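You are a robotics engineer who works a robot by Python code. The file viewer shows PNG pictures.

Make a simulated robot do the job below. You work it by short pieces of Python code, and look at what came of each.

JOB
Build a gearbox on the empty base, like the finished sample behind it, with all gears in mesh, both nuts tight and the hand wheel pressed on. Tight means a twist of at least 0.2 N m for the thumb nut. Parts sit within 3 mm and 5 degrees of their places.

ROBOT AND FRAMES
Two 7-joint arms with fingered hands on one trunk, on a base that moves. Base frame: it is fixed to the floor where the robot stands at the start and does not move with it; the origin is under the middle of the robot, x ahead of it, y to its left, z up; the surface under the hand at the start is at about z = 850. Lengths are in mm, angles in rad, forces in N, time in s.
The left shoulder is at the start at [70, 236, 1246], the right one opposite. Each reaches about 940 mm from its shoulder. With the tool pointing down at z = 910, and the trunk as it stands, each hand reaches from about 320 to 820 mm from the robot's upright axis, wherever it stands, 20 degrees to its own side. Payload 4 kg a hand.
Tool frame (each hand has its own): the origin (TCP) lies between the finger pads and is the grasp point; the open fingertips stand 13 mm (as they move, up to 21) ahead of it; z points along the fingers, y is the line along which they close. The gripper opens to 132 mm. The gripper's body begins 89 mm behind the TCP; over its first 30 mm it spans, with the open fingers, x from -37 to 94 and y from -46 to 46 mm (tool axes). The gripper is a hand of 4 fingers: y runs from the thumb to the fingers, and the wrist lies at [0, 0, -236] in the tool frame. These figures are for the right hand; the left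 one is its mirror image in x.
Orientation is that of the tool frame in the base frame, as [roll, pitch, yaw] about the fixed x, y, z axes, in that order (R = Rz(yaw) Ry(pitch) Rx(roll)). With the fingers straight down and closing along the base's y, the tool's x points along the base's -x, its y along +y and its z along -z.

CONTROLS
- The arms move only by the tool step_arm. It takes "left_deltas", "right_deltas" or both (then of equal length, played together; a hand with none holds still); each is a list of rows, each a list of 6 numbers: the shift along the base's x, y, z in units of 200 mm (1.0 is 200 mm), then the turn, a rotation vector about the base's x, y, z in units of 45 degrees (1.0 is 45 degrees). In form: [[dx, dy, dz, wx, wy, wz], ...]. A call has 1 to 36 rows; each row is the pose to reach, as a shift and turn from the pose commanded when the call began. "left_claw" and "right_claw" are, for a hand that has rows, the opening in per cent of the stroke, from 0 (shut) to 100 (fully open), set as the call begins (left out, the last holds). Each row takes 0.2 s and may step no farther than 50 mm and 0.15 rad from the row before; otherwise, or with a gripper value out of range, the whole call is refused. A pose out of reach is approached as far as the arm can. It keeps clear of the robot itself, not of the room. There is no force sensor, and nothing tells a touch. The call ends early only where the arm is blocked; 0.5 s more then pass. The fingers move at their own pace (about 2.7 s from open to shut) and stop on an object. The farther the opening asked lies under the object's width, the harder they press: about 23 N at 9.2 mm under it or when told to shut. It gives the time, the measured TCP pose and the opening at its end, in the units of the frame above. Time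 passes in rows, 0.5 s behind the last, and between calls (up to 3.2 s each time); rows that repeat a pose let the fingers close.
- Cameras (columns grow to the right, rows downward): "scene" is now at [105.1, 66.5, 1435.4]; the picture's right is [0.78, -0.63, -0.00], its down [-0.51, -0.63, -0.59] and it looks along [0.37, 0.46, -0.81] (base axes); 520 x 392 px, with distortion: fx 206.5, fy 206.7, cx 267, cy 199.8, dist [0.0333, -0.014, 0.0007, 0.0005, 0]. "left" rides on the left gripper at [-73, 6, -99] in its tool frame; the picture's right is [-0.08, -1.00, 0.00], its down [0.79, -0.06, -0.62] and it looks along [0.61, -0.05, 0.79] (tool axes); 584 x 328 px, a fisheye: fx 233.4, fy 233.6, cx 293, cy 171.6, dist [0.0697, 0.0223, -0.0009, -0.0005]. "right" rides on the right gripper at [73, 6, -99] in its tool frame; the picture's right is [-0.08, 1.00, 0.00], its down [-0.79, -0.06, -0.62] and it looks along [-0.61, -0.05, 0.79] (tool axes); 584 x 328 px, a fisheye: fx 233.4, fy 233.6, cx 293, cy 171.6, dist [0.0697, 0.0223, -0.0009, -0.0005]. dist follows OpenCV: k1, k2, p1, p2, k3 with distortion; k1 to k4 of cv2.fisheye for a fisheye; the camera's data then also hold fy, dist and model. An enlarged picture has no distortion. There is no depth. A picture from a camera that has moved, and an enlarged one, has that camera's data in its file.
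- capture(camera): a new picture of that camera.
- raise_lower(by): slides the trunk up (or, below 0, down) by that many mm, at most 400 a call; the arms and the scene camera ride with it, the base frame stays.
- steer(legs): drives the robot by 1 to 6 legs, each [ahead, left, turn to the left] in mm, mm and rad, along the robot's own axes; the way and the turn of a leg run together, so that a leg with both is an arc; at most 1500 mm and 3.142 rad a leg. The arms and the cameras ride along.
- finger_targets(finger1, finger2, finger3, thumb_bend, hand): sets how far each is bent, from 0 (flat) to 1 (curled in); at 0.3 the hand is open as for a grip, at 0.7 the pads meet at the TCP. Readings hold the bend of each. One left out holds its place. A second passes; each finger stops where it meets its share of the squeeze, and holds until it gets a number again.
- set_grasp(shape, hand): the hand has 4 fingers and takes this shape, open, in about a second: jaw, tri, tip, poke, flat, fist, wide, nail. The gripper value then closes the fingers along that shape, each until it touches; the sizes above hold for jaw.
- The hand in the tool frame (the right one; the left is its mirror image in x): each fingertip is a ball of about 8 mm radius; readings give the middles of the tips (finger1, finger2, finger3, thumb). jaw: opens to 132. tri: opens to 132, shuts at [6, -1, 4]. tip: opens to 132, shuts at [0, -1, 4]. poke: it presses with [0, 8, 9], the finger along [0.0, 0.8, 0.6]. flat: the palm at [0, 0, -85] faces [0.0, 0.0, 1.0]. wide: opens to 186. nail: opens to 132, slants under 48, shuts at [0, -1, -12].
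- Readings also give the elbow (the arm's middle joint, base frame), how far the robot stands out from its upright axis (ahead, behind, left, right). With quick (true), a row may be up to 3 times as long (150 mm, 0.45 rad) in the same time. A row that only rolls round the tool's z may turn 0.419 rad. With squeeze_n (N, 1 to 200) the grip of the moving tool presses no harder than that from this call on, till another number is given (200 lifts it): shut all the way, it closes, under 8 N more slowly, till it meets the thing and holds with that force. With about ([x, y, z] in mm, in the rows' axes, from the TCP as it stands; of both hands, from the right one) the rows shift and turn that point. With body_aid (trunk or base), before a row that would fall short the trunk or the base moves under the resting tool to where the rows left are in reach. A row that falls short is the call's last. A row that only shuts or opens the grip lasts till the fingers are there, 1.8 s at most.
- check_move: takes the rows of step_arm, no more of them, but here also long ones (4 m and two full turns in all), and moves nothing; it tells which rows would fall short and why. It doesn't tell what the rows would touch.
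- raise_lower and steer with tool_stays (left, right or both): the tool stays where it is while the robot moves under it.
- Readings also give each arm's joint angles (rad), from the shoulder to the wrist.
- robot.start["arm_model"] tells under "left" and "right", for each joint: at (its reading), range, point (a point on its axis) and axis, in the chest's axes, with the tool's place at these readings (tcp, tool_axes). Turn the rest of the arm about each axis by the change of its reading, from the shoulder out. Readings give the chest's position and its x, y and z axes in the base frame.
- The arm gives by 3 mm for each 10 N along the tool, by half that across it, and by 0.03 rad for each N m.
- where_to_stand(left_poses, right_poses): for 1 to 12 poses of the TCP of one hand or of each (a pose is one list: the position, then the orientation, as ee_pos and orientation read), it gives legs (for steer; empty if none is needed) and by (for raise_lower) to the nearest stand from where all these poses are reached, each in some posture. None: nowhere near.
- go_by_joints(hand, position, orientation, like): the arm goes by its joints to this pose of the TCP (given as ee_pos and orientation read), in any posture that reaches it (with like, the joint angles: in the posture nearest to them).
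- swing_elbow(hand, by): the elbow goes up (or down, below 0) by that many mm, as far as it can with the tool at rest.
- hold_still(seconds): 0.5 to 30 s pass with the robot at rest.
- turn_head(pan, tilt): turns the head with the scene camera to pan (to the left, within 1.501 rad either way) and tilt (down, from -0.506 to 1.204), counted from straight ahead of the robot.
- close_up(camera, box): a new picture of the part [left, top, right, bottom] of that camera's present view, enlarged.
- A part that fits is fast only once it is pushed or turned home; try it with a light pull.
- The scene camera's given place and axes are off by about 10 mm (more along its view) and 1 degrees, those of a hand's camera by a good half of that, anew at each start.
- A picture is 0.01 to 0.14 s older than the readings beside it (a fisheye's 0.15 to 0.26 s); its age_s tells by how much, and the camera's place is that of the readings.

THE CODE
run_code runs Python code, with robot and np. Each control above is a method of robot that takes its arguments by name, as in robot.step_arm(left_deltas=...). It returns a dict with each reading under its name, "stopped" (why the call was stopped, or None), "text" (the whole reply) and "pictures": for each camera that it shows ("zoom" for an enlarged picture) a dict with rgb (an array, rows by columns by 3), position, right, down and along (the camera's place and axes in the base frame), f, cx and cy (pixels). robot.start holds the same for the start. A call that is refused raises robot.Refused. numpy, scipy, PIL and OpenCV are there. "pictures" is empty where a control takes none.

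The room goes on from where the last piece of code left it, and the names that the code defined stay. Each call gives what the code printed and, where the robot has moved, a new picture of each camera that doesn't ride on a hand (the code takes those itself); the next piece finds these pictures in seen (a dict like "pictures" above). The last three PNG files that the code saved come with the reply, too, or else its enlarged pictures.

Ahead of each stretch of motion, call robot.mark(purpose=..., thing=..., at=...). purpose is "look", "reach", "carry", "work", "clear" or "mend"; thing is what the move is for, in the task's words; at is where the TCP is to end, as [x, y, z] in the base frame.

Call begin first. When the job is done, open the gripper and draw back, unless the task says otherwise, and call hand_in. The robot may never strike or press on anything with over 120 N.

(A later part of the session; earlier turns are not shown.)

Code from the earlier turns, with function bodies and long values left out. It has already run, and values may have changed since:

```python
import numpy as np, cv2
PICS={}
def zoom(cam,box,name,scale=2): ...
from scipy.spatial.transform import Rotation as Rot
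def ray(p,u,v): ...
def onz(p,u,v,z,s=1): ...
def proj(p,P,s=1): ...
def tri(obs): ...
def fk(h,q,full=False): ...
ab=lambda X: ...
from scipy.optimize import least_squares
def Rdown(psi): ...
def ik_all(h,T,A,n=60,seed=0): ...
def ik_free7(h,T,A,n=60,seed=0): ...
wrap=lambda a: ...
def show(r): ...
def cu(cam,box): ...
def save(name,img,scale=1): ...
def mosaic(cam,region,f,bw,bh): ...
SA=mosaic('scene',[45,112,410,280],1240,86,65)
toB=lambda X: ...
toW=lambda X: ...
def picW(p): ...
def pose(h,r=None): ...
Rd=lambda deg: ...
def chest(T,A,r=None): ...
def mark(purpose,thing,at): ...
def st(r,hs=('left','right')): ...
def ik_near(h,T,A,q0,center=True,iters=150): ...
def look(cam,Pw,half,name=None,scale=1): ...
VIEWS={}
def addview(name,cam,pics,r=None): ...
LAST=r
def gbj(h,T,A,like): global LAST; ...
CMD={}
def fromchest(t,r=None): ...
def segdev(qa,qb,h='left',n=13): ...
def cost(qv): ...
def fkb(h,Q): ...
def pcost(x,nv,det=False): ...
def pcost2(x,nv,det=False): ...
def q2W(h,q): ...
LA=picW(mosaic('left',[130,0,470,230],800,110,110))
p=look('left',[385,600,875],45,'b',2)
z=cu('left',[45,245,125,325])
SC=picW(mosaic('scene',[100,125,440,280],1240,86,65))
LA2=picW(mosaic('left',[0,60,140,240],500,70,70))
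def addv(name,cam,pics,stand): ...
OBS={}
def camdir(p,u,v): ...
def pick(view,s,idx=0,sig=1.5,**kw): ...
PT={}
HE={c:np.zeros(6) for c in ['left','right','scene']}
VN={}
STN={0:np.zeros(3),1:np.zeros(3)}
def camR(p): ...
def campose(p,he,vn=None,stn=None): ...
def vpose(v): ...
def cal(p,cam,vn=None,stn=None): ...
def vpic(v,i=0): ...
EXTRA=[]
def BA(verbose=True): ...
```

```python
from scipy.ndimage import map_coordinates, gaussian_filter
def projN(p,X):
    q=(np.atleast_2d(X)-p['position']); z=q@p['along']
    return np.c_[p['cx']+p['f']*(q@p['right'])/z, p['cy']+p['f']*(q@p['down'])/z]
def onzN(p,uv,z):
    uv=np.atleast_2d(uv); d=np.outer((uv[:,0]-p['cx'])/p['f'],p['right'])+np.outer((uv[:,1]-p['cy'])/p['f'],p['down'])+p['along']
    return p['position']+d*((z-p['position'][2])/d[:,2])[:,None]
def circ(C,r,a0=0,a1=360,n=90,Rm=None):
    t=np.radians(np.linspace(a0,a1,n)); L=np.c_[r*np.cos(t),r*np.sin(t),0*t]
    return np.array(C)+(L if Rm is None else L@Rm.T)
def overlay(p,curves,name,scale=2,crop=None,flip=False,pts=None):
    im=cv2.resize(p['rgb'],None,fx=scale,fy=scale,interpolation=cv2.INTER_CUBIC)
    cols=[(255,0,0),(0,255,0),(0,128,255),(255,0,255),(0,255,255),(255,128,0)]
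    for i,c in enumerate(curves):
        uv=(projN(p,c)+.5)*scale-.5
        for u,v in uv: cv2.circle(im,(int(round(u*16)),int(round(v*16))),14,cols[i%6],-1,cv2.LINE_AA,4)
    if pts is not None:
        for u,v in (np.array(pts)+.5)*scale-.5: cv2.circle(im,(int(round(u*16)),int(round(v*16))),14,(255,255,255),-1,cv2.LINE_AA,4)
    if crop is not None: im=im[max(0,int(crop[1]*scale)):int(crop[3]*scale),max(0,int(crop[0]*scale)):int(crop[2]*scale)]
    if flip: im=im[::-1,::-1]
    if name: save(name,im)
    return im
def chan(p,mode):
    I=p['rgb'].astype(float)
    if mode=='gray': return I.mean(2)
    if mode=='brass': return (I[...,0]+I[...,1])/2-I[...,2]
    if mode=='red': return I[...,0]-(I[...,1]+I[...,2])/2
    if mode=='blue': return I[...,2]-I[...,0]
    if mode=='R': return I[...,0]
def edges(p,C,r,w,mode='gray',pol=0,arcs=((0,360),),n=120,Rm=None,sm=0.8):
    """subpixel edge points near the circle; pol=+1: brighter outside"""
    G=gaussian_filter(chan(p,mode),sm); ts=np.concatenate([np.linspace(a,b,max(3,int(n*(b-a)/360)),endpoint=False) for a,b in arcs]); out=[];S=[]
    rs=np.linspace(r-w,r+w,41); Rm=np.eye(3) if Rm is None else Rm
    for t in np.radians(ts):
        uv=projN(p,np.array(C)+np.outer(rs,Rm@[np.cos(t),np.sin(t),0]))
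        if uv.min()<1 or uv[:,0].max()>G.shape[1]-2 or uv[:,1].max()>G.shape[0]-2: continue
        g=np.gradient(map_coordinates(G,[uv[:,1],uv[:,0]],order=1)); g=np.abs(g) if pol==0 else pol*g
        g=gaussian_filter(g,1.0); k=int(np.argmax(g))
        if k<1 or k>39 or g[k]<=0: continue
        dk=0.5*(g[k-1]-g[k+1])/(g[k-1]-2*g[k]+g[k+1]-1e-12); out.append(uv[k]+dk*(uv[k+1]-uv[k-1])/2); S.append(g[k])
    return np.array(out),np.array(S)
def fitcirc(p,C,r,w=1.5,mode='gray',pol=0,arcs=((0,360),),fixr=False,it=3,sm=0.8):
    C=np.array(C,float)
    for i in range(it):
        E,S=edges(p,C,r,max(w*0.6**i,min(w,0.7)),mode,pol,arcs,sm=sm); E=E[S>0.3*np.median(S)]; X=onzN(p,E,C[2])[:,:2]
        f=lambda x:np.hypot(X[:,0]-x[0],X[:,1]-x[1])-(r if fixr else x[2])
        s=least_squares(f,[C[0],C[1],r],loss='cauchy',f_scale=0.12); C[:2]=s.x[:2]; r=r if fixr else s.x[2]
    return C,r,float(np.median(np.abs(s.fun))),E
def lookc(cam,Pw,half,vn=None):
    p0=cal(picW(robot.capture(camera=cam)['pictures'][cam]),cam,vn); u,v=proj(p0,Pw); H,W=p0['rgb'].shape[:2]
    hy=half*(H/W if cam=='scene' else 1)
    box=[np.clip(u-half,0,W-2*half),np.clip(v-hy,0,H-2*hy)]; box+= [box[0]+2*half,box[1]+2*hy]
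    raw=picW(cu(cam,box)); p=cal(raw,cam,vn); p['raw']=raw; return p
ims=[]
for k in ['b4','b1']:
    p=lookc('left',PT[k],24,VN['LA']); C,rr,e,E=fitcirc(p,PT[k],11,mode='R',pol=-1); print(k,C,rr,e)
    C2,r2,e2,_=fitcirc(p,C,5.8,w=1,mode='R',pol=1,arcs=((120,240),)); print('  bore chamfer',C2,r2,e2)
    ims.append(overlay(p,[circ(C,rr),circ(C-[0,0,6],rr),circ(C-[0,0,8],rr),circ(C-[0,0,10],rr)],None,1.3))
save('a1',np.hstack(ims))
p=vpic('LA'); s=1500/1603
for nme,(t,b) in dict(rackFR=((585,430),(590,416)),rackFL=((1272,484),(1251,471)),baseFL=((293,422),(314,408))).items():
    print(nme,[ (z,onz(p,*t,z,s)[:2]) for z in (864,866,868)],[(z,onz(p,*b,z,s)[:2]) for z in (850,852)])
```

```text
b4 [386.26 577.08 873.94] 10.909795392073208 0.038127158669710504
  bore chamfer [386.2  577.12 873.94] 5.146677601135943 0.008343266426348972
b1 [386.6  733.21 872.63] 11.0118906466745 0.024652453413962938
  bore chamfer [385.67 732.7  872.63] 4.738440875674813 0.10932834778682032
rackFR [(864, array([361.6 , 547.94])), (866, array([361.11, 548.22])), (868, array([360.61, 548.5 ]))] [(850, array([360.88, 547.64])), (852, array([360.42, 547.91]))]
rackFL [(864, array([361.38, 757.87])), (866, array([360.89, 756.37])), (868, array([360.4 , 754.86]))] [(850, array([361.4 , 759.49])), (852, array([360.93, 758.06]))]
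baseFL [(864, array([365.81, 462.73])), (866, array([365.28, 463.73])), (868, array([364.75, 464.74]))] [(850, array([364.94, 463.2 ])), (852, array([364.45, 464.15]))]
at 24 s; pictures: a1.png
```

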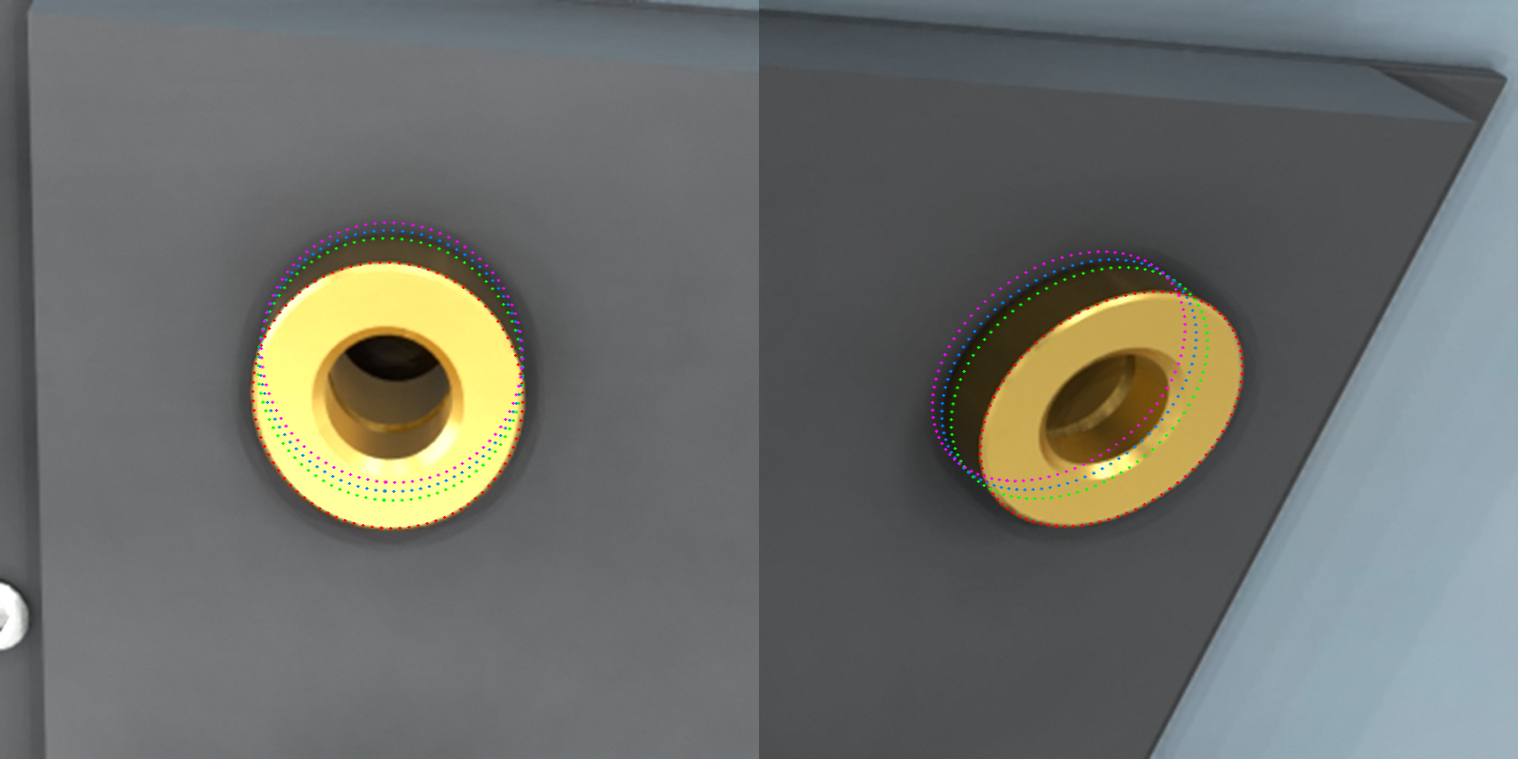

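```python
from scipy.spatial.transform import Slerp
def rows_for(h,wps):
    T0,A0=CMD[h]; out=[]
    for T_,A_ in wps:
        out.append([float(x) for x in np.r_[toB(np.array(T_)-T0)/200, toB(Rot.from_matrix(A_@A0.T).as_rotvec())/(np.pi/4)]])
    return out
def path(h,pts,A=None,v=38,w=0.13,rnd=25,turn=(0,1),start=None,ease=True,v_end=None):
    """rows through pts with rounded corners; the turn to A is spread over the given share of the way"""
    T0,A0=start or CMD[h]; A=A0 if A is None else A
    Pn=[np.array(T0,float)]+[np.array(p,float) for p in pts]; C=[Pn[0]]
    for i in range(1,len(Pn)-1):
        a,b,c=Pn[i-1:i+2]; la,lc=np.linalg.norm(a-b),np.linalg.norm(c-b)
        if la<1e-6 or lc<1e-6: continue
        ra=min(rnd,la*.5); rc=min(rnd,lc*.5); p0=b+(a-b)*ra/la; p1=b+(c-b)*rc/lc
        C+=[(1-t)**2*p0+2*t*(1-t)*b+t*t*p1 for t in np.linspace(0,1,9)]
    C.append(Pn[-1]); C=np.array(C); s=np.r_[0,np.cumsum(np.linalg.norm(np.diff(C,axis=0),axis=1))]; L=max(s[-1],1e-6)
    rv=Rot.from_matrix(A@A0.T).as_rotvec(); ang=np.linalg.norm(rv)
    u=np.linspace(0,1,401); g=np.clip((u-turn[0])/(turn[1]-turn[0]),0,1)
    vel=np.full(401,float(v))
    if ease:
        ve=v_end or v/4
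        vel=np.minimum(vel,np.sqrt((v/4)**2+2*(v/3.5)*u*L)); vel=np.minimum(vel,np.sqrt(ve**2+2*(v/4)*(1-u)*L))
    dt=np.maximum(L/400/vel[1:],ang*np.diff(g)/w); t=np.r_[0,np.cumsum(dt)]; n=max(1,int(np.ceil(t[-1])))
    uu=np.interp(np.arange(1,n+1)/n*t[-1],t,u)
    return [(np.array([np.interp(x*L,s,C[:,k]) for k in range(3)]),Rot.from_rotvec(rv*np.interp(x,u,g)).as_matrix()@A0) for x in uu]
LOG=[]
def go(h,wps,claw=None,sq=None,quiet=False,**kw):
    global LAST
    for i in range(0,len(wps),36):
        part=wps[i:i+36]; a={h+'_deltas':rows_for(h,part)}
        if claw is not None and i==0: a[h+'_claw']=float(claw)
        if sq is not None: a['squeeze_n']=sq
        r=robot.step_arm(**a,**kw); LAST=r; CMD[h]=(np.array(part[-1][0],float),part[-1][1].copy())
        T_,A_=pose(h,r); LOG.append((h,r['time'],CMD[h],(T_,A_)))
        bad=r.get('stopped') or [l for l in r['text'].split('\n') if l.split(':')[0] not in r]
        if not quiet or bad: st(r,[h]); print('    meas-cmd',T_-CMD[h][0],np.degrees(Rot.from_matrix(A_@CMD[h][1].T).as_rotvec()))
        if r.get('stopped'): print(r['text']); raise RuntimeError('stopped')
    return r
def check(h,wps):
    return robot.check_move(**{h+'_deltas':rows_for(h,wps[-36:])})['text']
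def shape(h,s):
    global LAST
    r=robot.set_grasp(shape=s,hand=h); LAST=r; print(r[h+'_fingertips'],r[h+'_bend'],r[h+'_finger_gap']); return r
T=np.array([386.2,577.1,912.]); mark('reach','bushing',T)
shape('left','tip')
w=path('left',[T],v=14); print(len(w),check('left',w))
r=go('left',w,claw=27); print(r['left_fingertips'],r['left_bend'])
p=picW(robot.capture(camera='left')['pictures']['left']); save('a0',p['rgb'][::-1,::-1],2)
p=lookc('scene',[386,560,930],45); save('a1',p['rgb'],2)
```

```text
[[-23.9, 98.5, -10.0], [-0.6, 73.5, 5.7], [22.7, 99.2, -8.8], [-0.3, -76.1, 2.4]] [0.05, 0.3, 0.05, 0.25] 131.8
9 every row is in reach
left fingertips at the last pose, as now bent (base frame): [[130.0, 586.0, 921.0], [141.0, 618.0, 907.0], [172.0, 605.0, 921.0], [78.0, 755.0, 909.0]]
t=27.6 left T=[385.93 577.03 912.  ] rxyz=[-0.09  0.   -0.23] gap=33.8 q=[1.745, 1.028, -2.171, 2.278, -1.161, -0.215, 1.173]
    meas-cmd [-0.27 -0.07  0.  ] [-0.09  0.   -0.23]
[[-22.7, 99.4, -10.0], [0.3, 16.8, 2.9], [23.0, 99.6, -10.2], [0.3, -27.0, 2.9]] [0.04, 0.66, 0.04, 0.58]
at 28 s; pictures: scene, a0.png, a1.png
```

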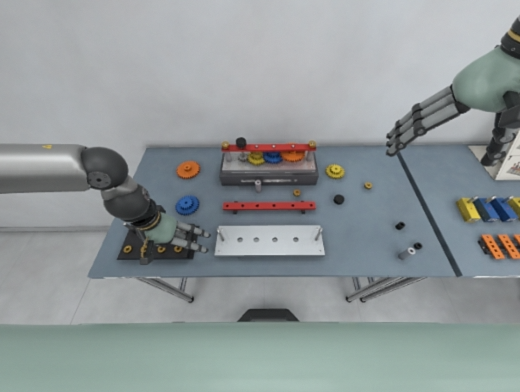

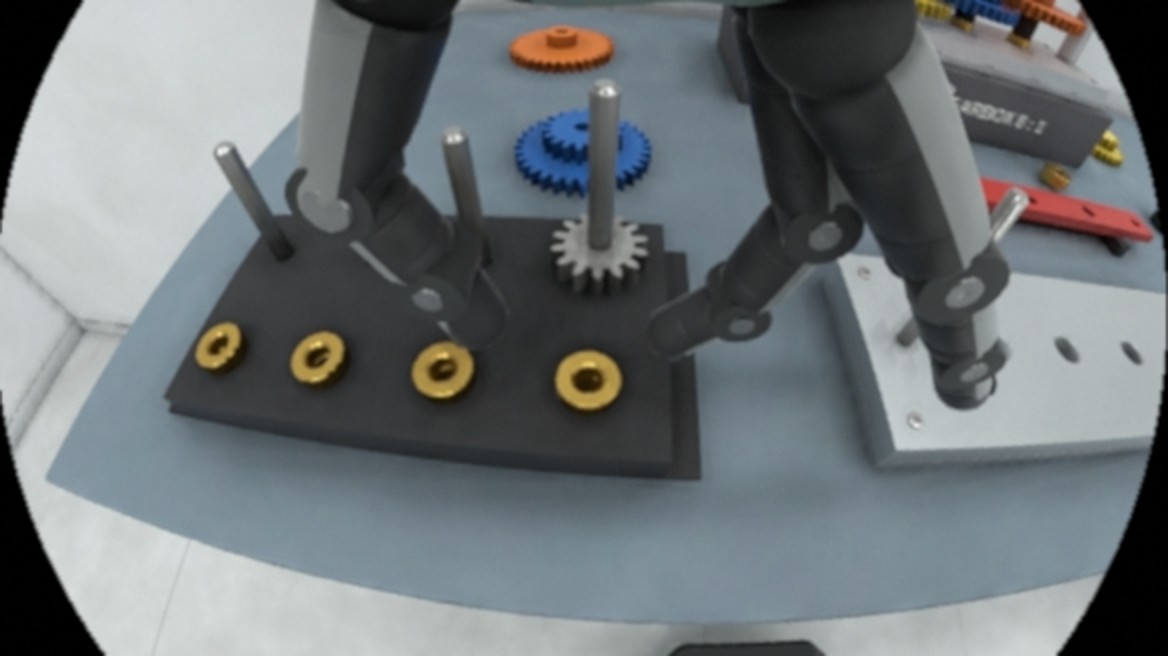

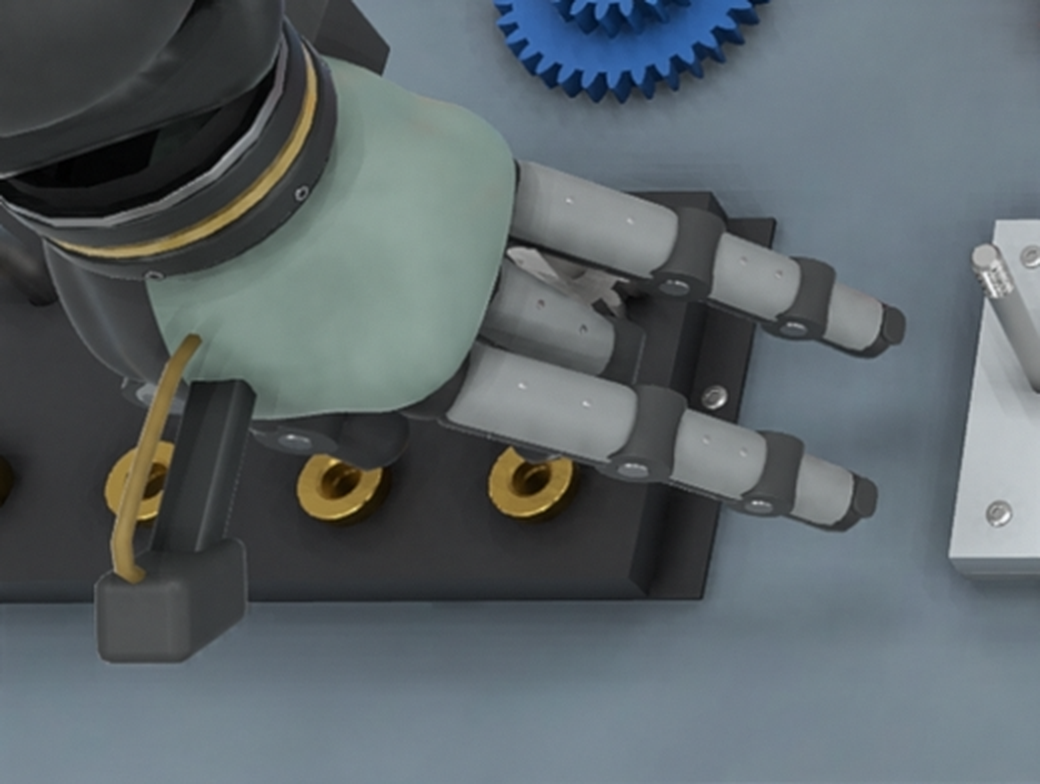

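```python
def sphere(p,C,r,n=60):
    d=np.array(C)-p['position']; d/=np.linalg.norm(d); e=np.cross(d,[0,0,1.]); e/=np.linalg.norm(e); f=np.cross(d,e)
    t=np.linspace(0,2*np.pi,n); return np.array(C)+r*(np.outer(np.cos(t),e)+np.outer(np.sin(t),f))
def tips(h,r=None):
    r=r or LAST; T_,A_=pose(h,r); return np.array(r[h+'_fingertips'])@A_.T+T_
print(check('left',[CMD['left']])); print([toB(t) for t in tips('left')])
p=lookc('left',pose('left')[0]-[0,0,8],65); tp=tips('left')
overlay(p,[sphere(p,tp[1],8),sphere(p,tp[3],9),circ(PT['b4'],11),[pose('left')[0]]],'a1',2,flip=True)
LB=picW(mosaic('left',[130,60,490,260],900,100,100)); addv('LB','left',[LB],2)
z=cu('left',[50,265,150,328]); save('a2',z['rgb'][::-1,::-1],2); PICS['l_samp2']=picW(z)
```

```text
every row is in reach
left fingertips at the last pose, as now bent (base frame): [[131.0, 585.0, 922.0], [117.0, 670.0, 909.0], [172.0, 604.0, 922.0], [98.0, 711.0, 909.0]]
[array([130.  , 585.64, 922.16]), array([116.73, 670.33, 909.13]), array([171.68, 604.38, 922.36]), array([ 98.59, 710.2 , 909.06])]
at 28 s; pictures: scene, a1.png, a2.png
```

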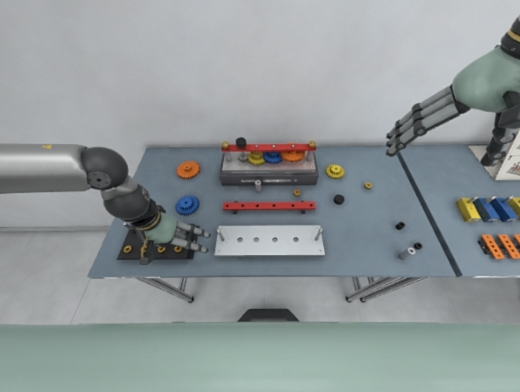

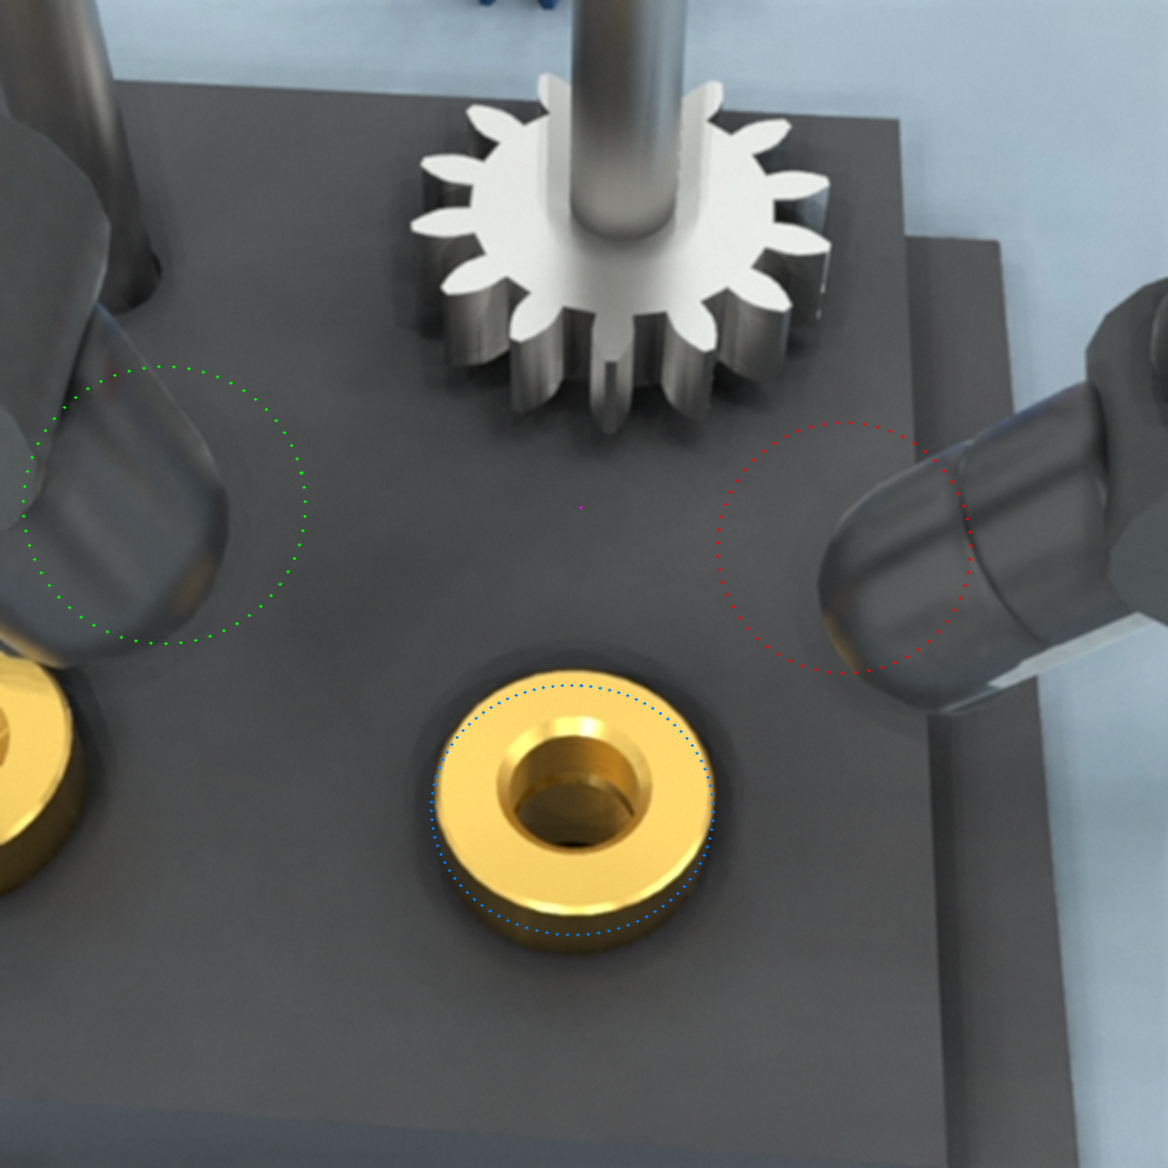

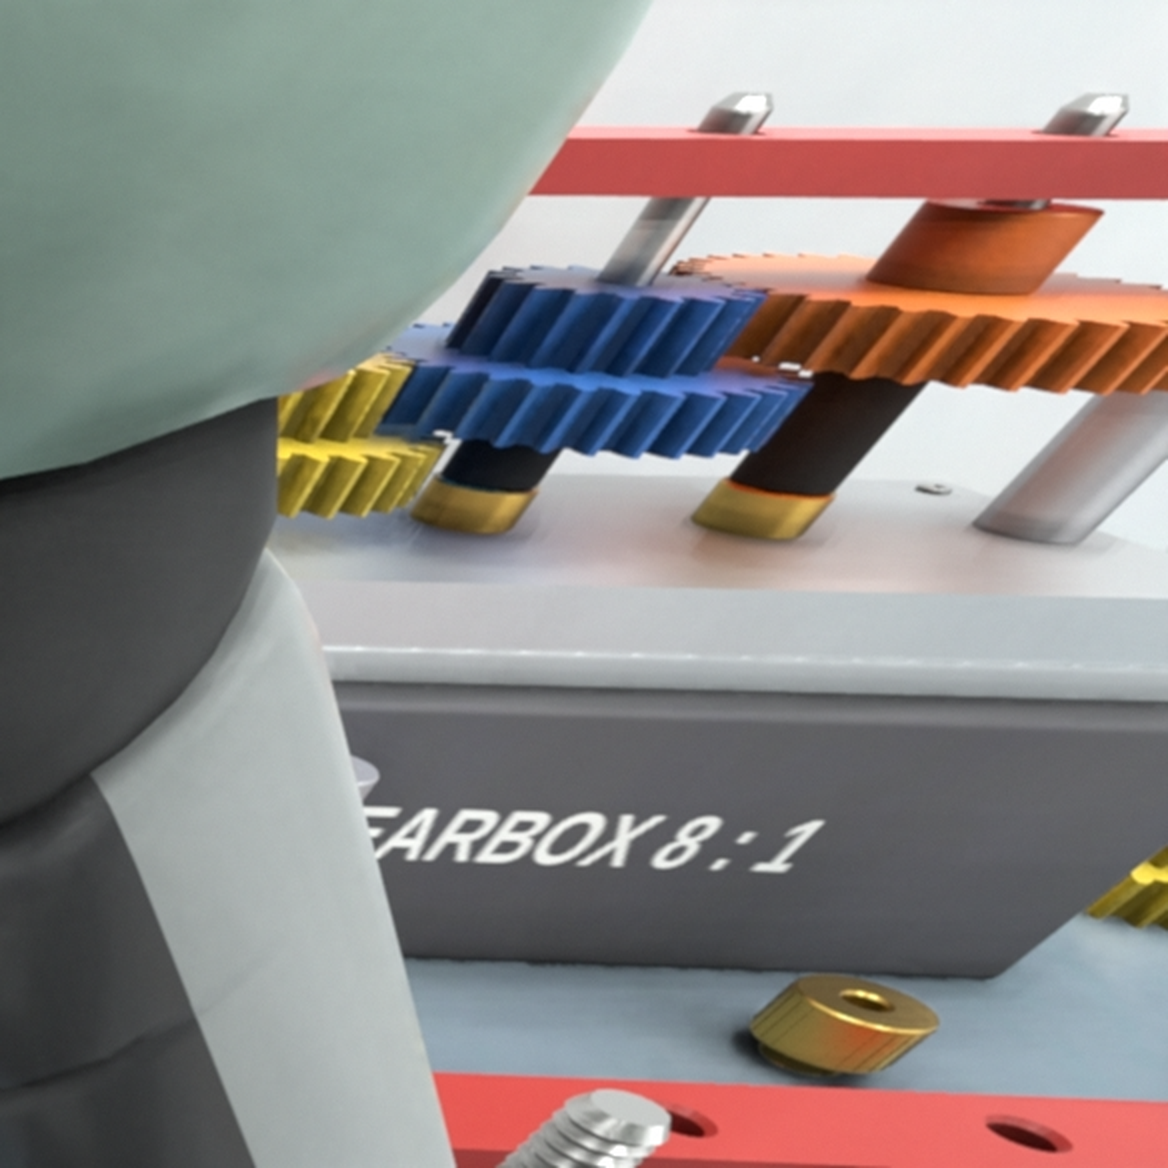

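```python
VIEWS['LB']['pics']=[LB]
for k,hw in [('h1',22),('h2',22),('FL',22),('BL',22),('b1',22),('b2',22),('b3',25),('b4',25),('blue',45),('orange',35),('s4',25),('s3',25),('s1',25)]:
    VIEWS['LB']['pics'].append(lookc('left',PT[k],hw)['raw'])
def best(v,X,margin=15):
    b=None
    for i,raw in enumerate(VIEWS[v]['pics']):
        p=vpic(v,i); q=np.array(X)-p['position']
        if q@p['along']<=0: continue
        u,w=projN(p,X)[0]; H,W=p['rgb'].shape[:2]; m=margin*p['f']/(q@p['along'])
        if m<u<W-m and m<w<H-m and p['rgb'][int(w),int(u)].any() and (b is None or p['f']>b['f']): b=p
    return b
def ortho(p,C,half,res=0.1,Rm=None):
    """plane z=C[2] seen from above: up = ahead (+a), left = +b"""
    n=int(2*half/res); g=(np.arange(n)-(n-1)/2)*res; A_,B_=np.meshgrid(-g,-g,indexing='ij')
    L=np.c_[A_.ravel(),B_.ravel(),np.zeros(n*n)]
    uv=projN(p,np.array(C)+(L if Rm is None else L@Rm.T)).astype(np.float32)
    return cv2.remap(p['rgb'],uv[:,0].reshape(n,n),uv[:,1].reshape(n,n),cv2.INTER_CUBIC)
def sheet(items,name,half=13,px=200,cols=7):
    T_=[]
    for v,f in items:
        p=best(v,PT[f],6)
        im=np.zeros((px,px,3),np.uint8) if p is None else cv2.resize(ortho(p,PT[f],half,2*half/px),(px,px)).copy()
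        cv2.drawMarker(im,(px//2,px//2),(255,0,0),cv2.MARKER_CROSS,12,1); cv2.putText(im,v+' '+f,(2,12),0,.45,(255,0,255),1); T_.append(im)
    while len(T_)%cols: T_.append(np.zeros((px,px,3),np.uint8))
    save(name,np.vstack([np.hstack(T_[i:i+cols]) for i in range(0,len(T_),cols)]))
sheet([(v,f) for v in ['LB','LA','RA','SB','L0'] for f in ['h1','h2','h3','FL','BL','b2','blue']],'a1')
```

```text
at 28 s; pictures: a1.png
```

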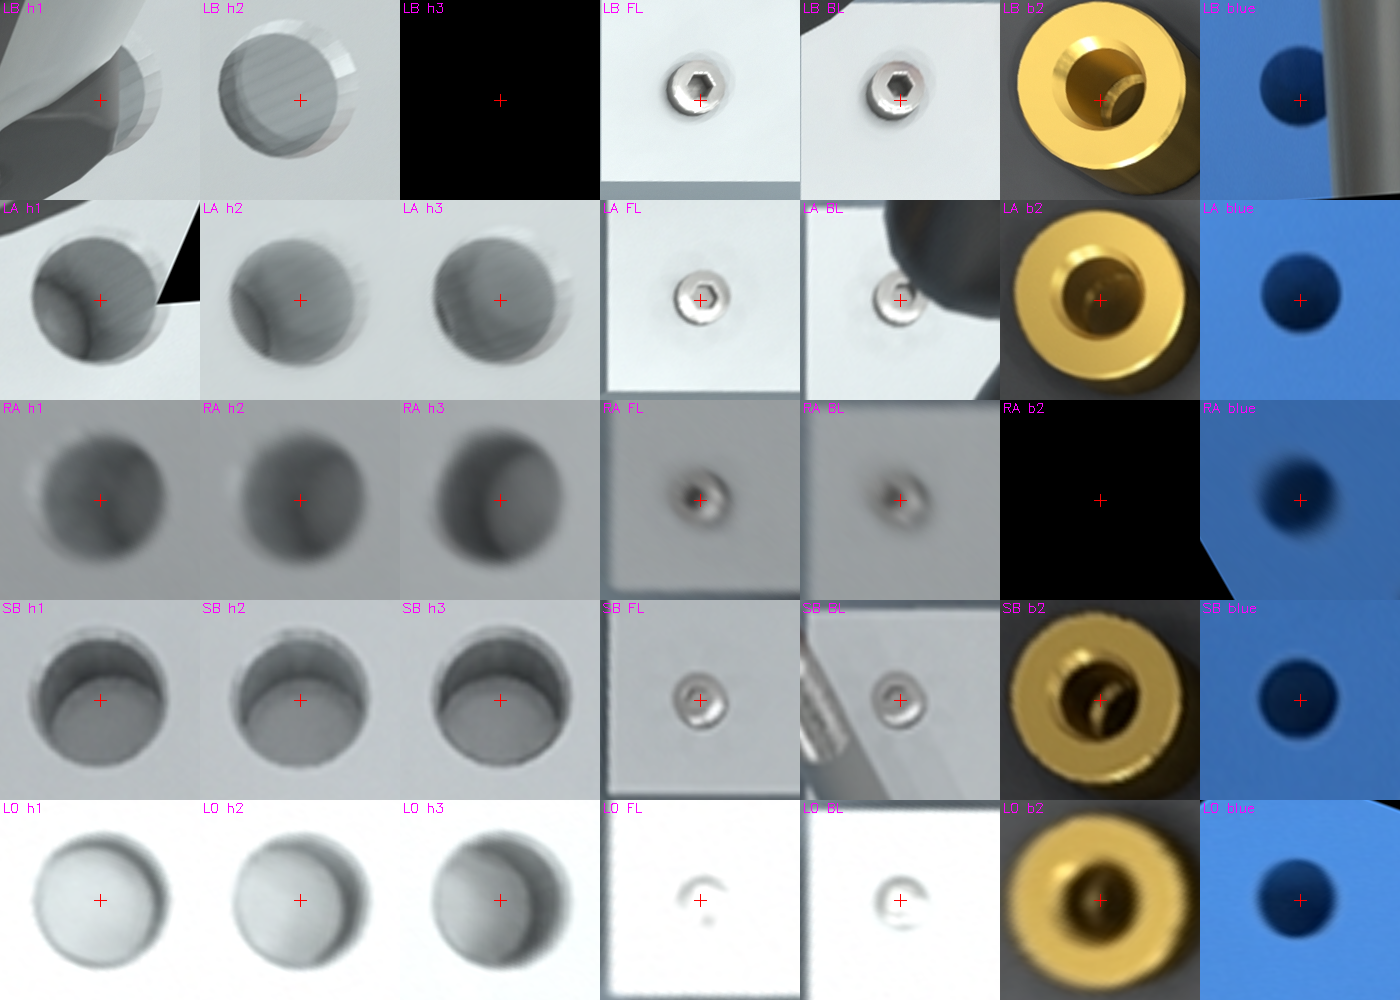

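```python
def fithole(p,C,ro=9.15,ri=8.1,dz=1.05,w=2.0):
    C=np.array(C,float); G=gaussian_filter(chan(p,'gray'),0.8)
    for it in range(4):
        v=C-p['position']; sh=v[:2]/v[2]*dz  # shift of the lower rim as seen on the top plane
        t=np.radians(np.arange(0,360,4.)); U=np.c_[np.cos(t),np.sin(t)]
        rin=U@sh+np.sqrt(np.maximum(ri**2-(np.cross(U,sh))**2,0)); far=U@(v[:2]/np.linalg.norm(v[:2]))
        re=np.where(far<-0.3,ro,np.minimum(ro,rin)); ww=[w,1.2,.8,.6][it]; rs=np.linspace(-ww,ww,41); E=[]
        for u,r0,fa in zip(U,re,far):
            uv=projN(p,np.c_[C[:2]+np.outer(r0+rs,u),np.full(41,C[2])]); g=gaussian_filter(np.gradient(map_coordinates(G,[uv[:,1],uv[:,0]],order=1)),1.5); k=int(np.argmax(g))
            if 0<k<40: E.append((u[0],u[1],rs[k],g[k]))
        E=np.array(E); s=least_squares(lambda x:E[:,:2]@x-E[:,2],[0,0],loss='cauchy',f_scale=0.2); C[:2]+=s.x
    return C,float(np.median(np.abs(s.fun)))
def fitline(p,P0,P1,nrm,w=2.0,pol=-1,mode='gray',n=40):
    """edge from P0 to P1 (level), nrm points outward; gives the edge points on that plane"""
    G=gaussian_filter(chan(p,mode),0.8); rs=np.linspace(-w,w,61); out=[]
    for t in np.linspace(0,1,n):
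        X=np.array(P0)*(1-t)+np.array(P1)*t; uv=projN(p,X+np.outer(rs,nrm))
        if uv.min()<1 or uv[:,0].max()>G.shape[1]-2 or uv[:,1].max()>G.shape[0]-2: continue
        g=gaussian_filter(pol*np.gradient(map_coordinates(G,[uv[:,1],uv[:,0]],order=1)),1.2); k=int(np.argmax(g))
        if 0<k<60: dk=0.5*(g[k-1]-g[k+1])/(g[k-1]-2*g[k]+g[k+1]-1e-12); out.append(X+(rs[k]+dk*(rs[1]-rs[0]))*np.array(nrm))
    return np.array(out)
def fitcorner(p,C,sa,sb,w=2.5,L=12,mode='gray'):
    C=np.array(C,float)
    for ww in (w,1.0):
        e1=fitline(p,C-[0,sb*1.5,0],C-[0,sb*L,0],[sa,0,0],ww,mode=mode,n=15); e2=fitline(p,C-[sa*1.5,0,0],C-[sa*L,0,0],[0,sb,0],ww,mode=mode,n=15)
        C[0]=np.median(e1[:,0]); C[1]=np.median(e2[:,1])
    return C,float(max(np.median(np.abs(e1[:,0]-C[0])),np.median(np.abs(e2[:,1]-C[1]))))
for k,(sa,sb) in dict(FL=(-1,1),BL=(1,1),FR=(-1,-1),BR=(1,-1)).items(): PT['c'+k]=PT[k]+[12*sa,12*sb,0]; PT['c'+k][2]=866.7
def fitfeat(p,f,C=None,w=2.0):
    C=PT[f] if C is None else C
    if f[0]=='c': return fitcorner(p,C,1 if f[1]=='B' else -1,1 if f[2]=='L' else -1,w+.5)
    if f[0]=='h': return fithole(p,C,w=w)
    if f in('blue','orange','yel'): o=fitcirc(p,C,5.25,w,'blue' if f=='blue' else 'R',1,it=4); return o[0],o[2]
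    if f[0] in 'bB': o=fitcirc(p,C,10.9,w+.5,'R',-1,it=4); return o[0],o[2]
def autoobs(v,feats,w=2.0,maxe=0.2,pr=True):
    out=[]
    for f in feats:
        p=best(v,PT[f],12 if f[0] in 'cbhB' else 7)
        if p is None: out.append(f+':none'); continue
        try: C,e=fitfeat(p,f,w=w)
        except Exception as ex: out.append(f+':fail'); continue
        q=C-p['position']; mmpx=(q@p['along'])/p['f']; L=np.linalg.norm(q)
        ok=e<maxe*max(1,mmpx/0.5); out.append(f"{f}:{(C-PT[f])[0]:.1f},{(C-PT[f])[1]:.1f}/{e:.2f}"+('' if ok else '!'))
        if ok: OBS[v,f]=(camdir(p,*projN(p,C)[0]),np.hypot(0.18 if f[0]=='h' else 0.1,0.3*mmpx)*abs(q[2])/L/L)
    if pr: print(v,' '.join(out))
H4=['h1','h2','h3','h4']; B4=['b1','b2','b3','b4']; C4=['cFL','cBL','cFR','cBR']
def run_auto():
    autoobs('LB',['h2','cFL','cBL']+B4+['orange'])
    autoobs('LA',H4+['cFL','cFR','cBR','blue']+B4)
    autoobs('RA',H4+C4+['blue','orange','yel'])
    autoobs('SB',H4+['cFL','cFR','blue','orange','yel']+B4)
    autoobs('SA',H4+C4+['blue','orange','yel']+B4)
    autoobs('SC',H4+['cFL','cFR','cBL','blue','orange','yel','b2','b3','b4'])
    autoobs('L0',H4[:3]+['cFL','cBL','blue']+B4)
    autoobs('R0',H4+['cFR','cBR'])
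    autoobs('S0',['h3','h4','cFR','cBR'])
def cons(Pd):
    o=[]; zs=np.array([Pd[k][2] for k in H4+C4 if k in Pd]); o+=list((zs-zs.mean())/0.05)
    zs=np.array([Pd[k][2] for k in B4 if k in Pd]); o+=list((zs-zs.mean())/0.1)
    zs=np.array([Pd['r%d'%k][2] for k in range(1,7)]); o+=list((zs-zs.mean())/0.1)
    for a,b,d in [('h1','h2',52.5),('h2','h3',60),('h3','h4',67.5)]: o.append((np.linalg.norm(Pd[a]-Pd[b])-d)/0.3)
    return o
EXTRA[:]=[cons]
run_auto(); BA(False); print(); run_auto(); BA()
for f in sorted(PT): print(f,PT[f])
```

```text
LB h2:1.4,1.5/0.05 cFL:1.6,0.6/0.01 cBL:0.6,0.8/0.24! b1:1.8,-0.1/0.02 b2:1.9,-0.2/0.03 b3:1.7,-0.1/0.03 b4:1.5,-0.0/0.03 orange:0.9,-0.2/0.23!
LA h1:0.6,-0.2/0.08 h2:0.3,-0.1/0.15 h3:0.5,-0.6/0.12 h4:0.4,1.4/0.16 cFL:0.2,-0.1/0.07 cFR:none cBR:0.3,-0.4/0.31! blue:0.9,-0.2/0.07 b1:0.5,0.1/0.06 b2:0.7,0.0/0.05 b3:0.5,0.1/0.05 b4:0.4,-0.1/0.04
RA h1:0.3,0.4/0.16 h2:0.2,0.4/0.23! h3:0.6,1.0/0.15 h4:0.6,0.5/0.11 cFL:0.2,0.1/0.11 cBL:0.2,-0.0/0.13 cFR:0.2,0.8/0.07 cBR:0.8,0.6/0.04 blue:0.4,0.2/0.17 orange:0.9,1.0/0.23! yel:0.5,0.1/0.17
SB h1:0.4,0.1/0.08 h2:0.3,-0.0/0.11 h3:0.4,-0.2/0.08 h4:0.3,-0.1/0.09 cFL:-0.4,-0.1/0.16 cFR:0.7,-0.9/0.05 blue:0.1,0.2/0.10 orange:-0.0,-0.1/0.17 yel:0.1,-0.0/0.11 b1:0.1,0.4/0.07 b2:0.2,0.5/0.08 b3:0.2,0.5/0.07 b4:0.1,0.3/0.09
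SA h1:0.5,0.2/0.12 h2:0.3,0.0/0.12 h3:0.4,-0.1/0.08 h4:0.3,-0.1/0.07 cFL:-0.3,0.1/0.19 cBL:-0.3,0.2/0.26! cFR:0.7,-0.6/0.06 cBR:0.9,-0.7/0.09 blue:0.1,0.3/0.12 orange:0.2,0.0/0.15 yel:-0.2,-0.2/0.11 b1:0.1,0.8/0.08 b2:0.3,0.8/0.09 b3:0.2,0.6/0.09 b4:0.0,0.4/0.10
SC h1:-0.0,-0.0/0.09 h2:-0.2,-0.1/0.10 h3:-0.1,-0.2/0.07 h4:-0.1,-0.1/0.08 cFL:-0.7,-0.2/0.18 cFR:0.1,-0.9/0.21! cBL:-0.2,-0.2/0.18 blue:-0.1,0.1/0.14 orange:-0.1,-0.1/0.17 yel:-0.1,-0.3/0.16 b2:-0.2,0.6/0.11 b3:-0.3,0.5/0.08 b4:-0.3,0.2/0.10
L0 h1:0.2,-0.4/0.14 h2:-0.2,-0.5/0.21 h3:-0.4,-0.5/0.15 cFL:-0.5,-0.1/0.07 cBL:-0.3,-0.0/0.05 blue:0.1,0.4/0.10 b1:-0.6,0.5/0.18 b2:-0.2,0.4/0.17 b3:-0.1,0.0/0.14 b4:-0.2,-0.2/0.13
R0 h1:0.6,0.5/0.18 h2:-0.0,0.4/0.22 h3:-0.1,0.9/0.16 h4:-0.1,0.2/0.21 cFR:0.1,0.4/0.07 cBR:0.9,0.1/0.12
S0 h3:0.5,0.5/0.19 h4:0.2,0.3/0.15 cFR:0.7,0.3/0.08 cBR:0.8,0.1/0.10

LB h2:-0.0,0.0/0.03 cFL:0.0,-0.0/0.01 cBL:-0.3,-0.0/0.16 b1:-0.0,-0.0/0.03 b2:0.0,0.0/0.03 b3:-0.0,-0.0/0.03 b4:-0.0,0.0/0.03 orange:0.9,0.2/0.12
LA h1:-0.0,0.0/0.07 h2:0.0,-0.0/0.14 h3:-0.0,-0.0/0.13 h4:0.0,0.0/0.13 cFL:0.1,0.0/0.08 cFR:none cBR:-0.6,0.0/0.31! blue:0.0,-0.0/0.07 b1:0.0,0.0/0.06 b2:-0.0,-0.0/0.05 b3:-0.1,-0.0/0.05 b4:-0.0,-0.0/0.05
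RA h1:-0.1,-0.1/0.17 h2:0.1,0.0/0.23! h3:0.3,0.1/0.14 h4:0.1,-0.1/0.10 cFL:0.0,0.0/0.11 cBL:0.0,0.0/0.12 cFR:-0.1,0.0/0.07 cBR:0.1,0.1/0.03 blue:0.1,0.0/0.16 orange:0.4,0.3/0.22! yel:0.0,0.0/0.17
SB h1:-0.0,0.1/0.08 h2:0.1,0.1/0.11 h3:-0.0,-0.0/0.08 h4:-0.0,-0.1/0.08 cFL:-0.2,-0.1/0.17 cFR:-0.0,-0.0/0.06 blue:-0.0,0.0/0.11 orange:-0.0,0.0/0.17 yel:0.0,0.0/0.11 b1:0.0,-0.0/0.08 b2:0.0,-0.0/0.09 b3:0.1,0.1/0.08 b4:0.1,0.1/0.09
SA h1:0.1,0.1/0.12 h2:0.2,0.1/0.11 h3:0.1,-0.0/0.08 h4:0.0,-0.0/0.06 cFL:-0.1,-0.0/0.17 cBL:-0.3,0.1/0.24! cFR:0.1,0.0/0.06 cBR:-0.1,-0.0/0.10 blue:-0.1,-0.0/0.12 orange:0.1,0.0/0.14 yel:-0.1,-0.0/0.12 b1:-0.0,-0.0/0.08 b2:0.0,-0.0/0.11 b3:0.1,0.0/0.09 b4:-0.0,0.0/0.11
SC h1:-0.0,0.1/0.09 h2:0.0,0.1/0.10 h3:-0.1,0.1/0.09 h4:-0.1,0.1/0.07 cFL:-0.2,-0.0/0.22! cFR:-0.0,0.1/0.20 cBL:0.2,-0.2/0.17 blue:0.1,-0.0/0.15 orange:-0.0,-0.1/0.15 yel:0.0,0.0/0.15 b2:-0.0,0.0/0.12 b3:-0.1,0.1/0.08 b4:0.0,-0.0/0.10
L0 h1:0.2,-0.1/0.14 h2:0.1,-0.2/0.20 h3:-0.2,-0.1/0.15 cFL:-0.1,0.2/0.08 cBL:-0.1,0.1/0.05 blue:-0.1,0.1/0.10 b1:0.0,0.1/0.18 b2:0.0,0.0/0.16 b3:0.1,-0.2/0.15 b4:0.1,-0.2/0.14
R0 h1:0.2,-0.1/0.16 h2:-0.1,-0.0/0.26 h3:-0.0,0.1/0.22 h4:-0.3,0.0/0.20 cFR:0.1,-0.1/0.11 cBR:0.4,-0.2/0.12
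S0 h3:0.1,-0.1/0.18 h4:-0.0,0.0/0.19 cFR:0.1,-0.0/0.09 cBR:-0.1,-0.0/0.10
cost 30.38780642066083 n 259
left [ 2.5  -3.   -5.23] [ 0.27  0.12 -0.13] +- [0.61 1.58 1.93] [0.07 0.13 0.16]
right [-4.57  2.2  -0.16] [0.08 0.26 0.47] +- [1.31 2.07 2.16] [0.1  0.15 0.17]
scene [ 3.48  9.35 11.3 ] [-0.2  -0.3   0.45] +- [1.53 1.88 2.21] [0.09 0.14 0.18]
  SB [ 0.08  0.5  -0.22] [ 0.01 -0.02  0.  ] rms 0.17 worst s2 0.41
  RA [-0.02 -0.24  0.2 ] [ 0.04 -0.01 -0.02] rms 0.37 worst h2 0.88
  LA [ 0.57  0.02 -0.19] [ 0.03 -0.01  0.03] rms 0.12 worst BL 0.36
  SC [0.51 0.1  0.07] [ 0.02  0.02 -0.01] rms 0.30 worst BL 0.68
  L0 [ 0.05  0.04 -0.17] [ 0.04 -0.01 -0.01] rms 0.39 worst FL 0.93
  R0 [ 0.03  0.14 -0.17] [-0.02  0.01  0.01] rms 0.39 worst r2 0.68
  S0 [-0.35 -0.8   0.02] [-0.06  0.   -0.01] rms 0.23 worst r4 0.42
  SA [-0.02 -0.2  -0.18] [ 0.04 -0.02  0.  ] rms 0.17 worst BL 0.41
  LB [-0.66  0.08  0.41] [ 0.01  0.04 -0.01] rms 0.04 worst cBL 0.09
BL [453.86 450.89 867.24]
BR [453.12 134.76 866.92]
FL [377.67 451.23 867.28]
FR [376.71 134.9  867.46]
RS [418.43 541.03 850.62]
b1 [386.22 733.29 874.73]
b2 [386.08 681.25 874.75]
b3 [385.92 629.22 874.75]
b4 [386.28 577.59 874.74]
blue [559.06 592.18 869.11]
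cBL [465.76 462.88 867.16]
cBR [465.08 122.51 867.15]
cFL [365.51 463.21 867.14]
cFR [364.55 122.69 867.16]
h1 [415.53 387.94 867.15]
h2 [415.33 335.41 867.17]
h3 [415.19 275.42 867.17]
h4 [415.01 207.87 867.16]
orange [731.3  623.82 868.4 ]
r1 [545.6  442.95 866.46]
r2 [545.41 387.38 866.46]
r3 [545.24 334.92 866.46]
r4 [545.07 274.93 866.46]
r5 [544.89 207.35 866.46]
r6 [544.82 142.37 866.46]
s1 [447.7  733.97 929.39]
s2 [446.73 681.31 930.93]
s3 [446.33 628.91 931.35]
s4 [446.75 577.02 948.82]
yel [713.62  23.38 869.59]
at 28 s; pictures: none, as the robot has not moved
```

```python
def camintool(h,p,r=None):
    T_,A_=pose(h,r); return A_.T@(np.array(p['position'])-T_), np.degrees(Rot.from_matrix(A_.T@camR(p)).as_euler('xyz'))
print(camintool('left',VIEWS['LB']['pics'][0]), camintool('left',VIEWS['LA']['pics'][0],VIEWS['LA'].get('r')), camintool('right',VIEWS['RA']['pics'][0],VIEWS['RA'].get('r')))
def truepose(h,v):
    T_,A_=pose(h); p=VIEWS[v]['pics'][0]; c,R=campose(p,HE[h]); E=Rot.from_rotvec(VN[v][3:]).as_matrix()
    return c+VN[v][:3]+E@(T_-c), E@A_
Tt,At=truepose('left','LB'); off=CMD['left'][0]-Tt; print('cmd-true',off)
goal=PT['b4']+[0,-3,0]; goal[2]=879.3
mark('reach','bushing',goal)
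r=go('left',path('left',[goal+off],v=10)); print(r['left_fingertips'],r['left_bend'])
p=lookc('left',pose('left')[0]-[0,0,5],60); save('a1',p['rgb'][::-1,::-1],2)
```

```text
(array([-72.11,   5.8 , -99.29]), array([-37.94,   0.12, -94.34])) (array([-72.59,   6.13, -99.09]), array([-37.94,   0.08, -94.3 ])) (array([ 74.75,   7.09, -96.68]), array([-38.  ,  -0.02,  94.49]))
cmd-true [ 1.   -0.01 -0.36]
t=29.1 left T=[384.85 574.44 884.  ] rxyz=[ 0.26 -0.06 -0.35] gap=36.5 q=[1.667, 0.993, -2.183, 2.224, -1.107, -0.274, 1.145]
    meas-cmd [-2.43 -0.14  5.06] [ 0.26 -0.06 -0.35]
[[-23.0, 101.8, -12.1], [-0.4, 25.7, 4.7], [23.2, 101.5, -11.9], [0.4, -27.3, 4.5]] [0.02, 0.6, 0.02, 0.59]
at 29 s; pictures: scene, a1.png
```

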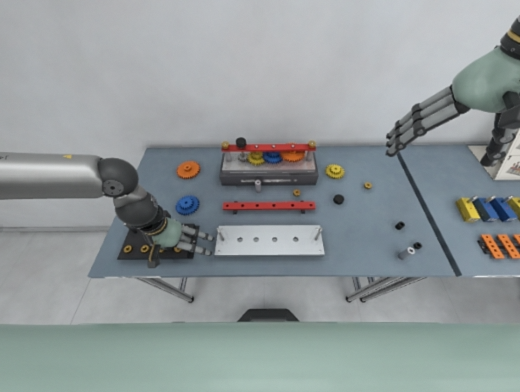

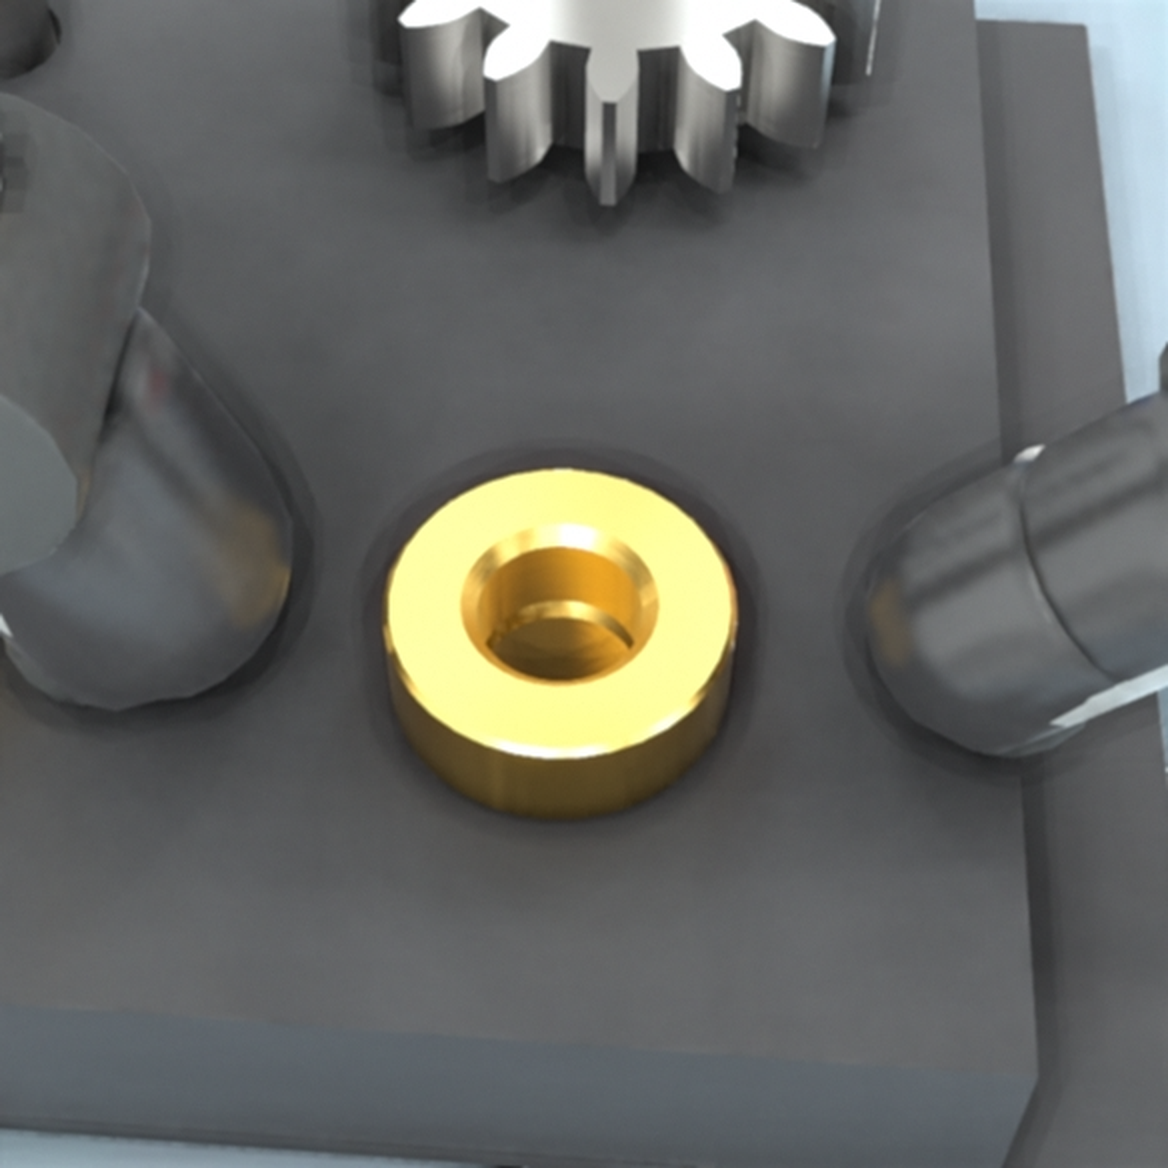

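```python
NV=[0]
def locate(h,feats,half=24,w=2.5,ba=False,pr=True):
    NV[0]+=1; v=h[0].upper()+str(NV[0]).zfill(2)+'v'
    addv(v,h,[lookc(h,PT[f],half if np.linalg.norm(PT[f]-pose(h)[0])>45 else 36)['raw'] for f in feats],2); VIEWS[v]['r']={k:x for k,x in LAST.items() if k!='pictures'}; VIEWS[v]['cmd']=CMD.get(h)
    VN[v]=np.zeros(6)
    for it in range(2):
        for k in [k for k in OBS if k[0]==v]: del OBS[k]
        autoobs(v,feats,w if it==0 else 1.5,pr=pr and it==1)
        ks=[k for k in OBS if k[0]==v]; sg=np.array([1,1,1,.002,.002,.002])
        def f(x):
            c,R=campose(VIEWS[v]['pics'][0],HE[h],x); o=[x/sg]
            for k in ks: q=(PT[k[1]]-c)@R; o.append((q/np.linalg.norm(q)-OBS[k][0])/OBS[k][1])
            return np.concatenate(o)
        VN[v]=least_squares(f,VN[v],x_scale=sg,loss='soft_l1',f_scale=2).x
    if ba: BA()
    Tt,At=truepose(h,v)
    if pr: print(v,'VN',VN[v][:3],np.degrees(VN[v][3:]),'true',Tt,Rot.from_matrix(At@Rd(0).T).as_euler('xyz',degrees=True),'true-cmd',Tt-CMD[h][0])
    return v,Tt,At
v,Tt,At=locate('left',['b4','b3','b2','b1','cFL'])
p=lookc('left',Tt-[0,0,5],80,VN[v]); tp=np.array(LAST['left_fingertips'])@At.T+Tt; print(tp)
overlay(p,[sphere(p,tp[1],8),sphere(p,tp[3],9),circ(PT['b4'],11),[Tt]],'a1',2,flip=True)
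p=lookc('scene',Tt,43); save('a2',p['rgb'],2)
p=lookc('right',Tt,25); save('a3',p['rgb'],1.5)
```

```text
L01v b4:-0.0,-0.0/0.05 b3:0.0,-0.0/0.03 b2:0.0,0.0/0.03 b1:-0.0,0.0/0.07 cFL:-0.0,0.0/0.01
L01v VN [0.22 1.92 0.3 ] [-0.2   0.   -0.06] true [385.07 575.93 884.28] [ 0.06 -0.06 -0.41] true-cmd [-2.21  1.35  5.33]
[[361.33 474.29 896.24]
 [384.49 550.24 879.55]
 [407.53 474.26 896.08]
 [385.67 603.23 879.81]]
at 29 s; pictures: a1.png, a2.png, a3.png
```

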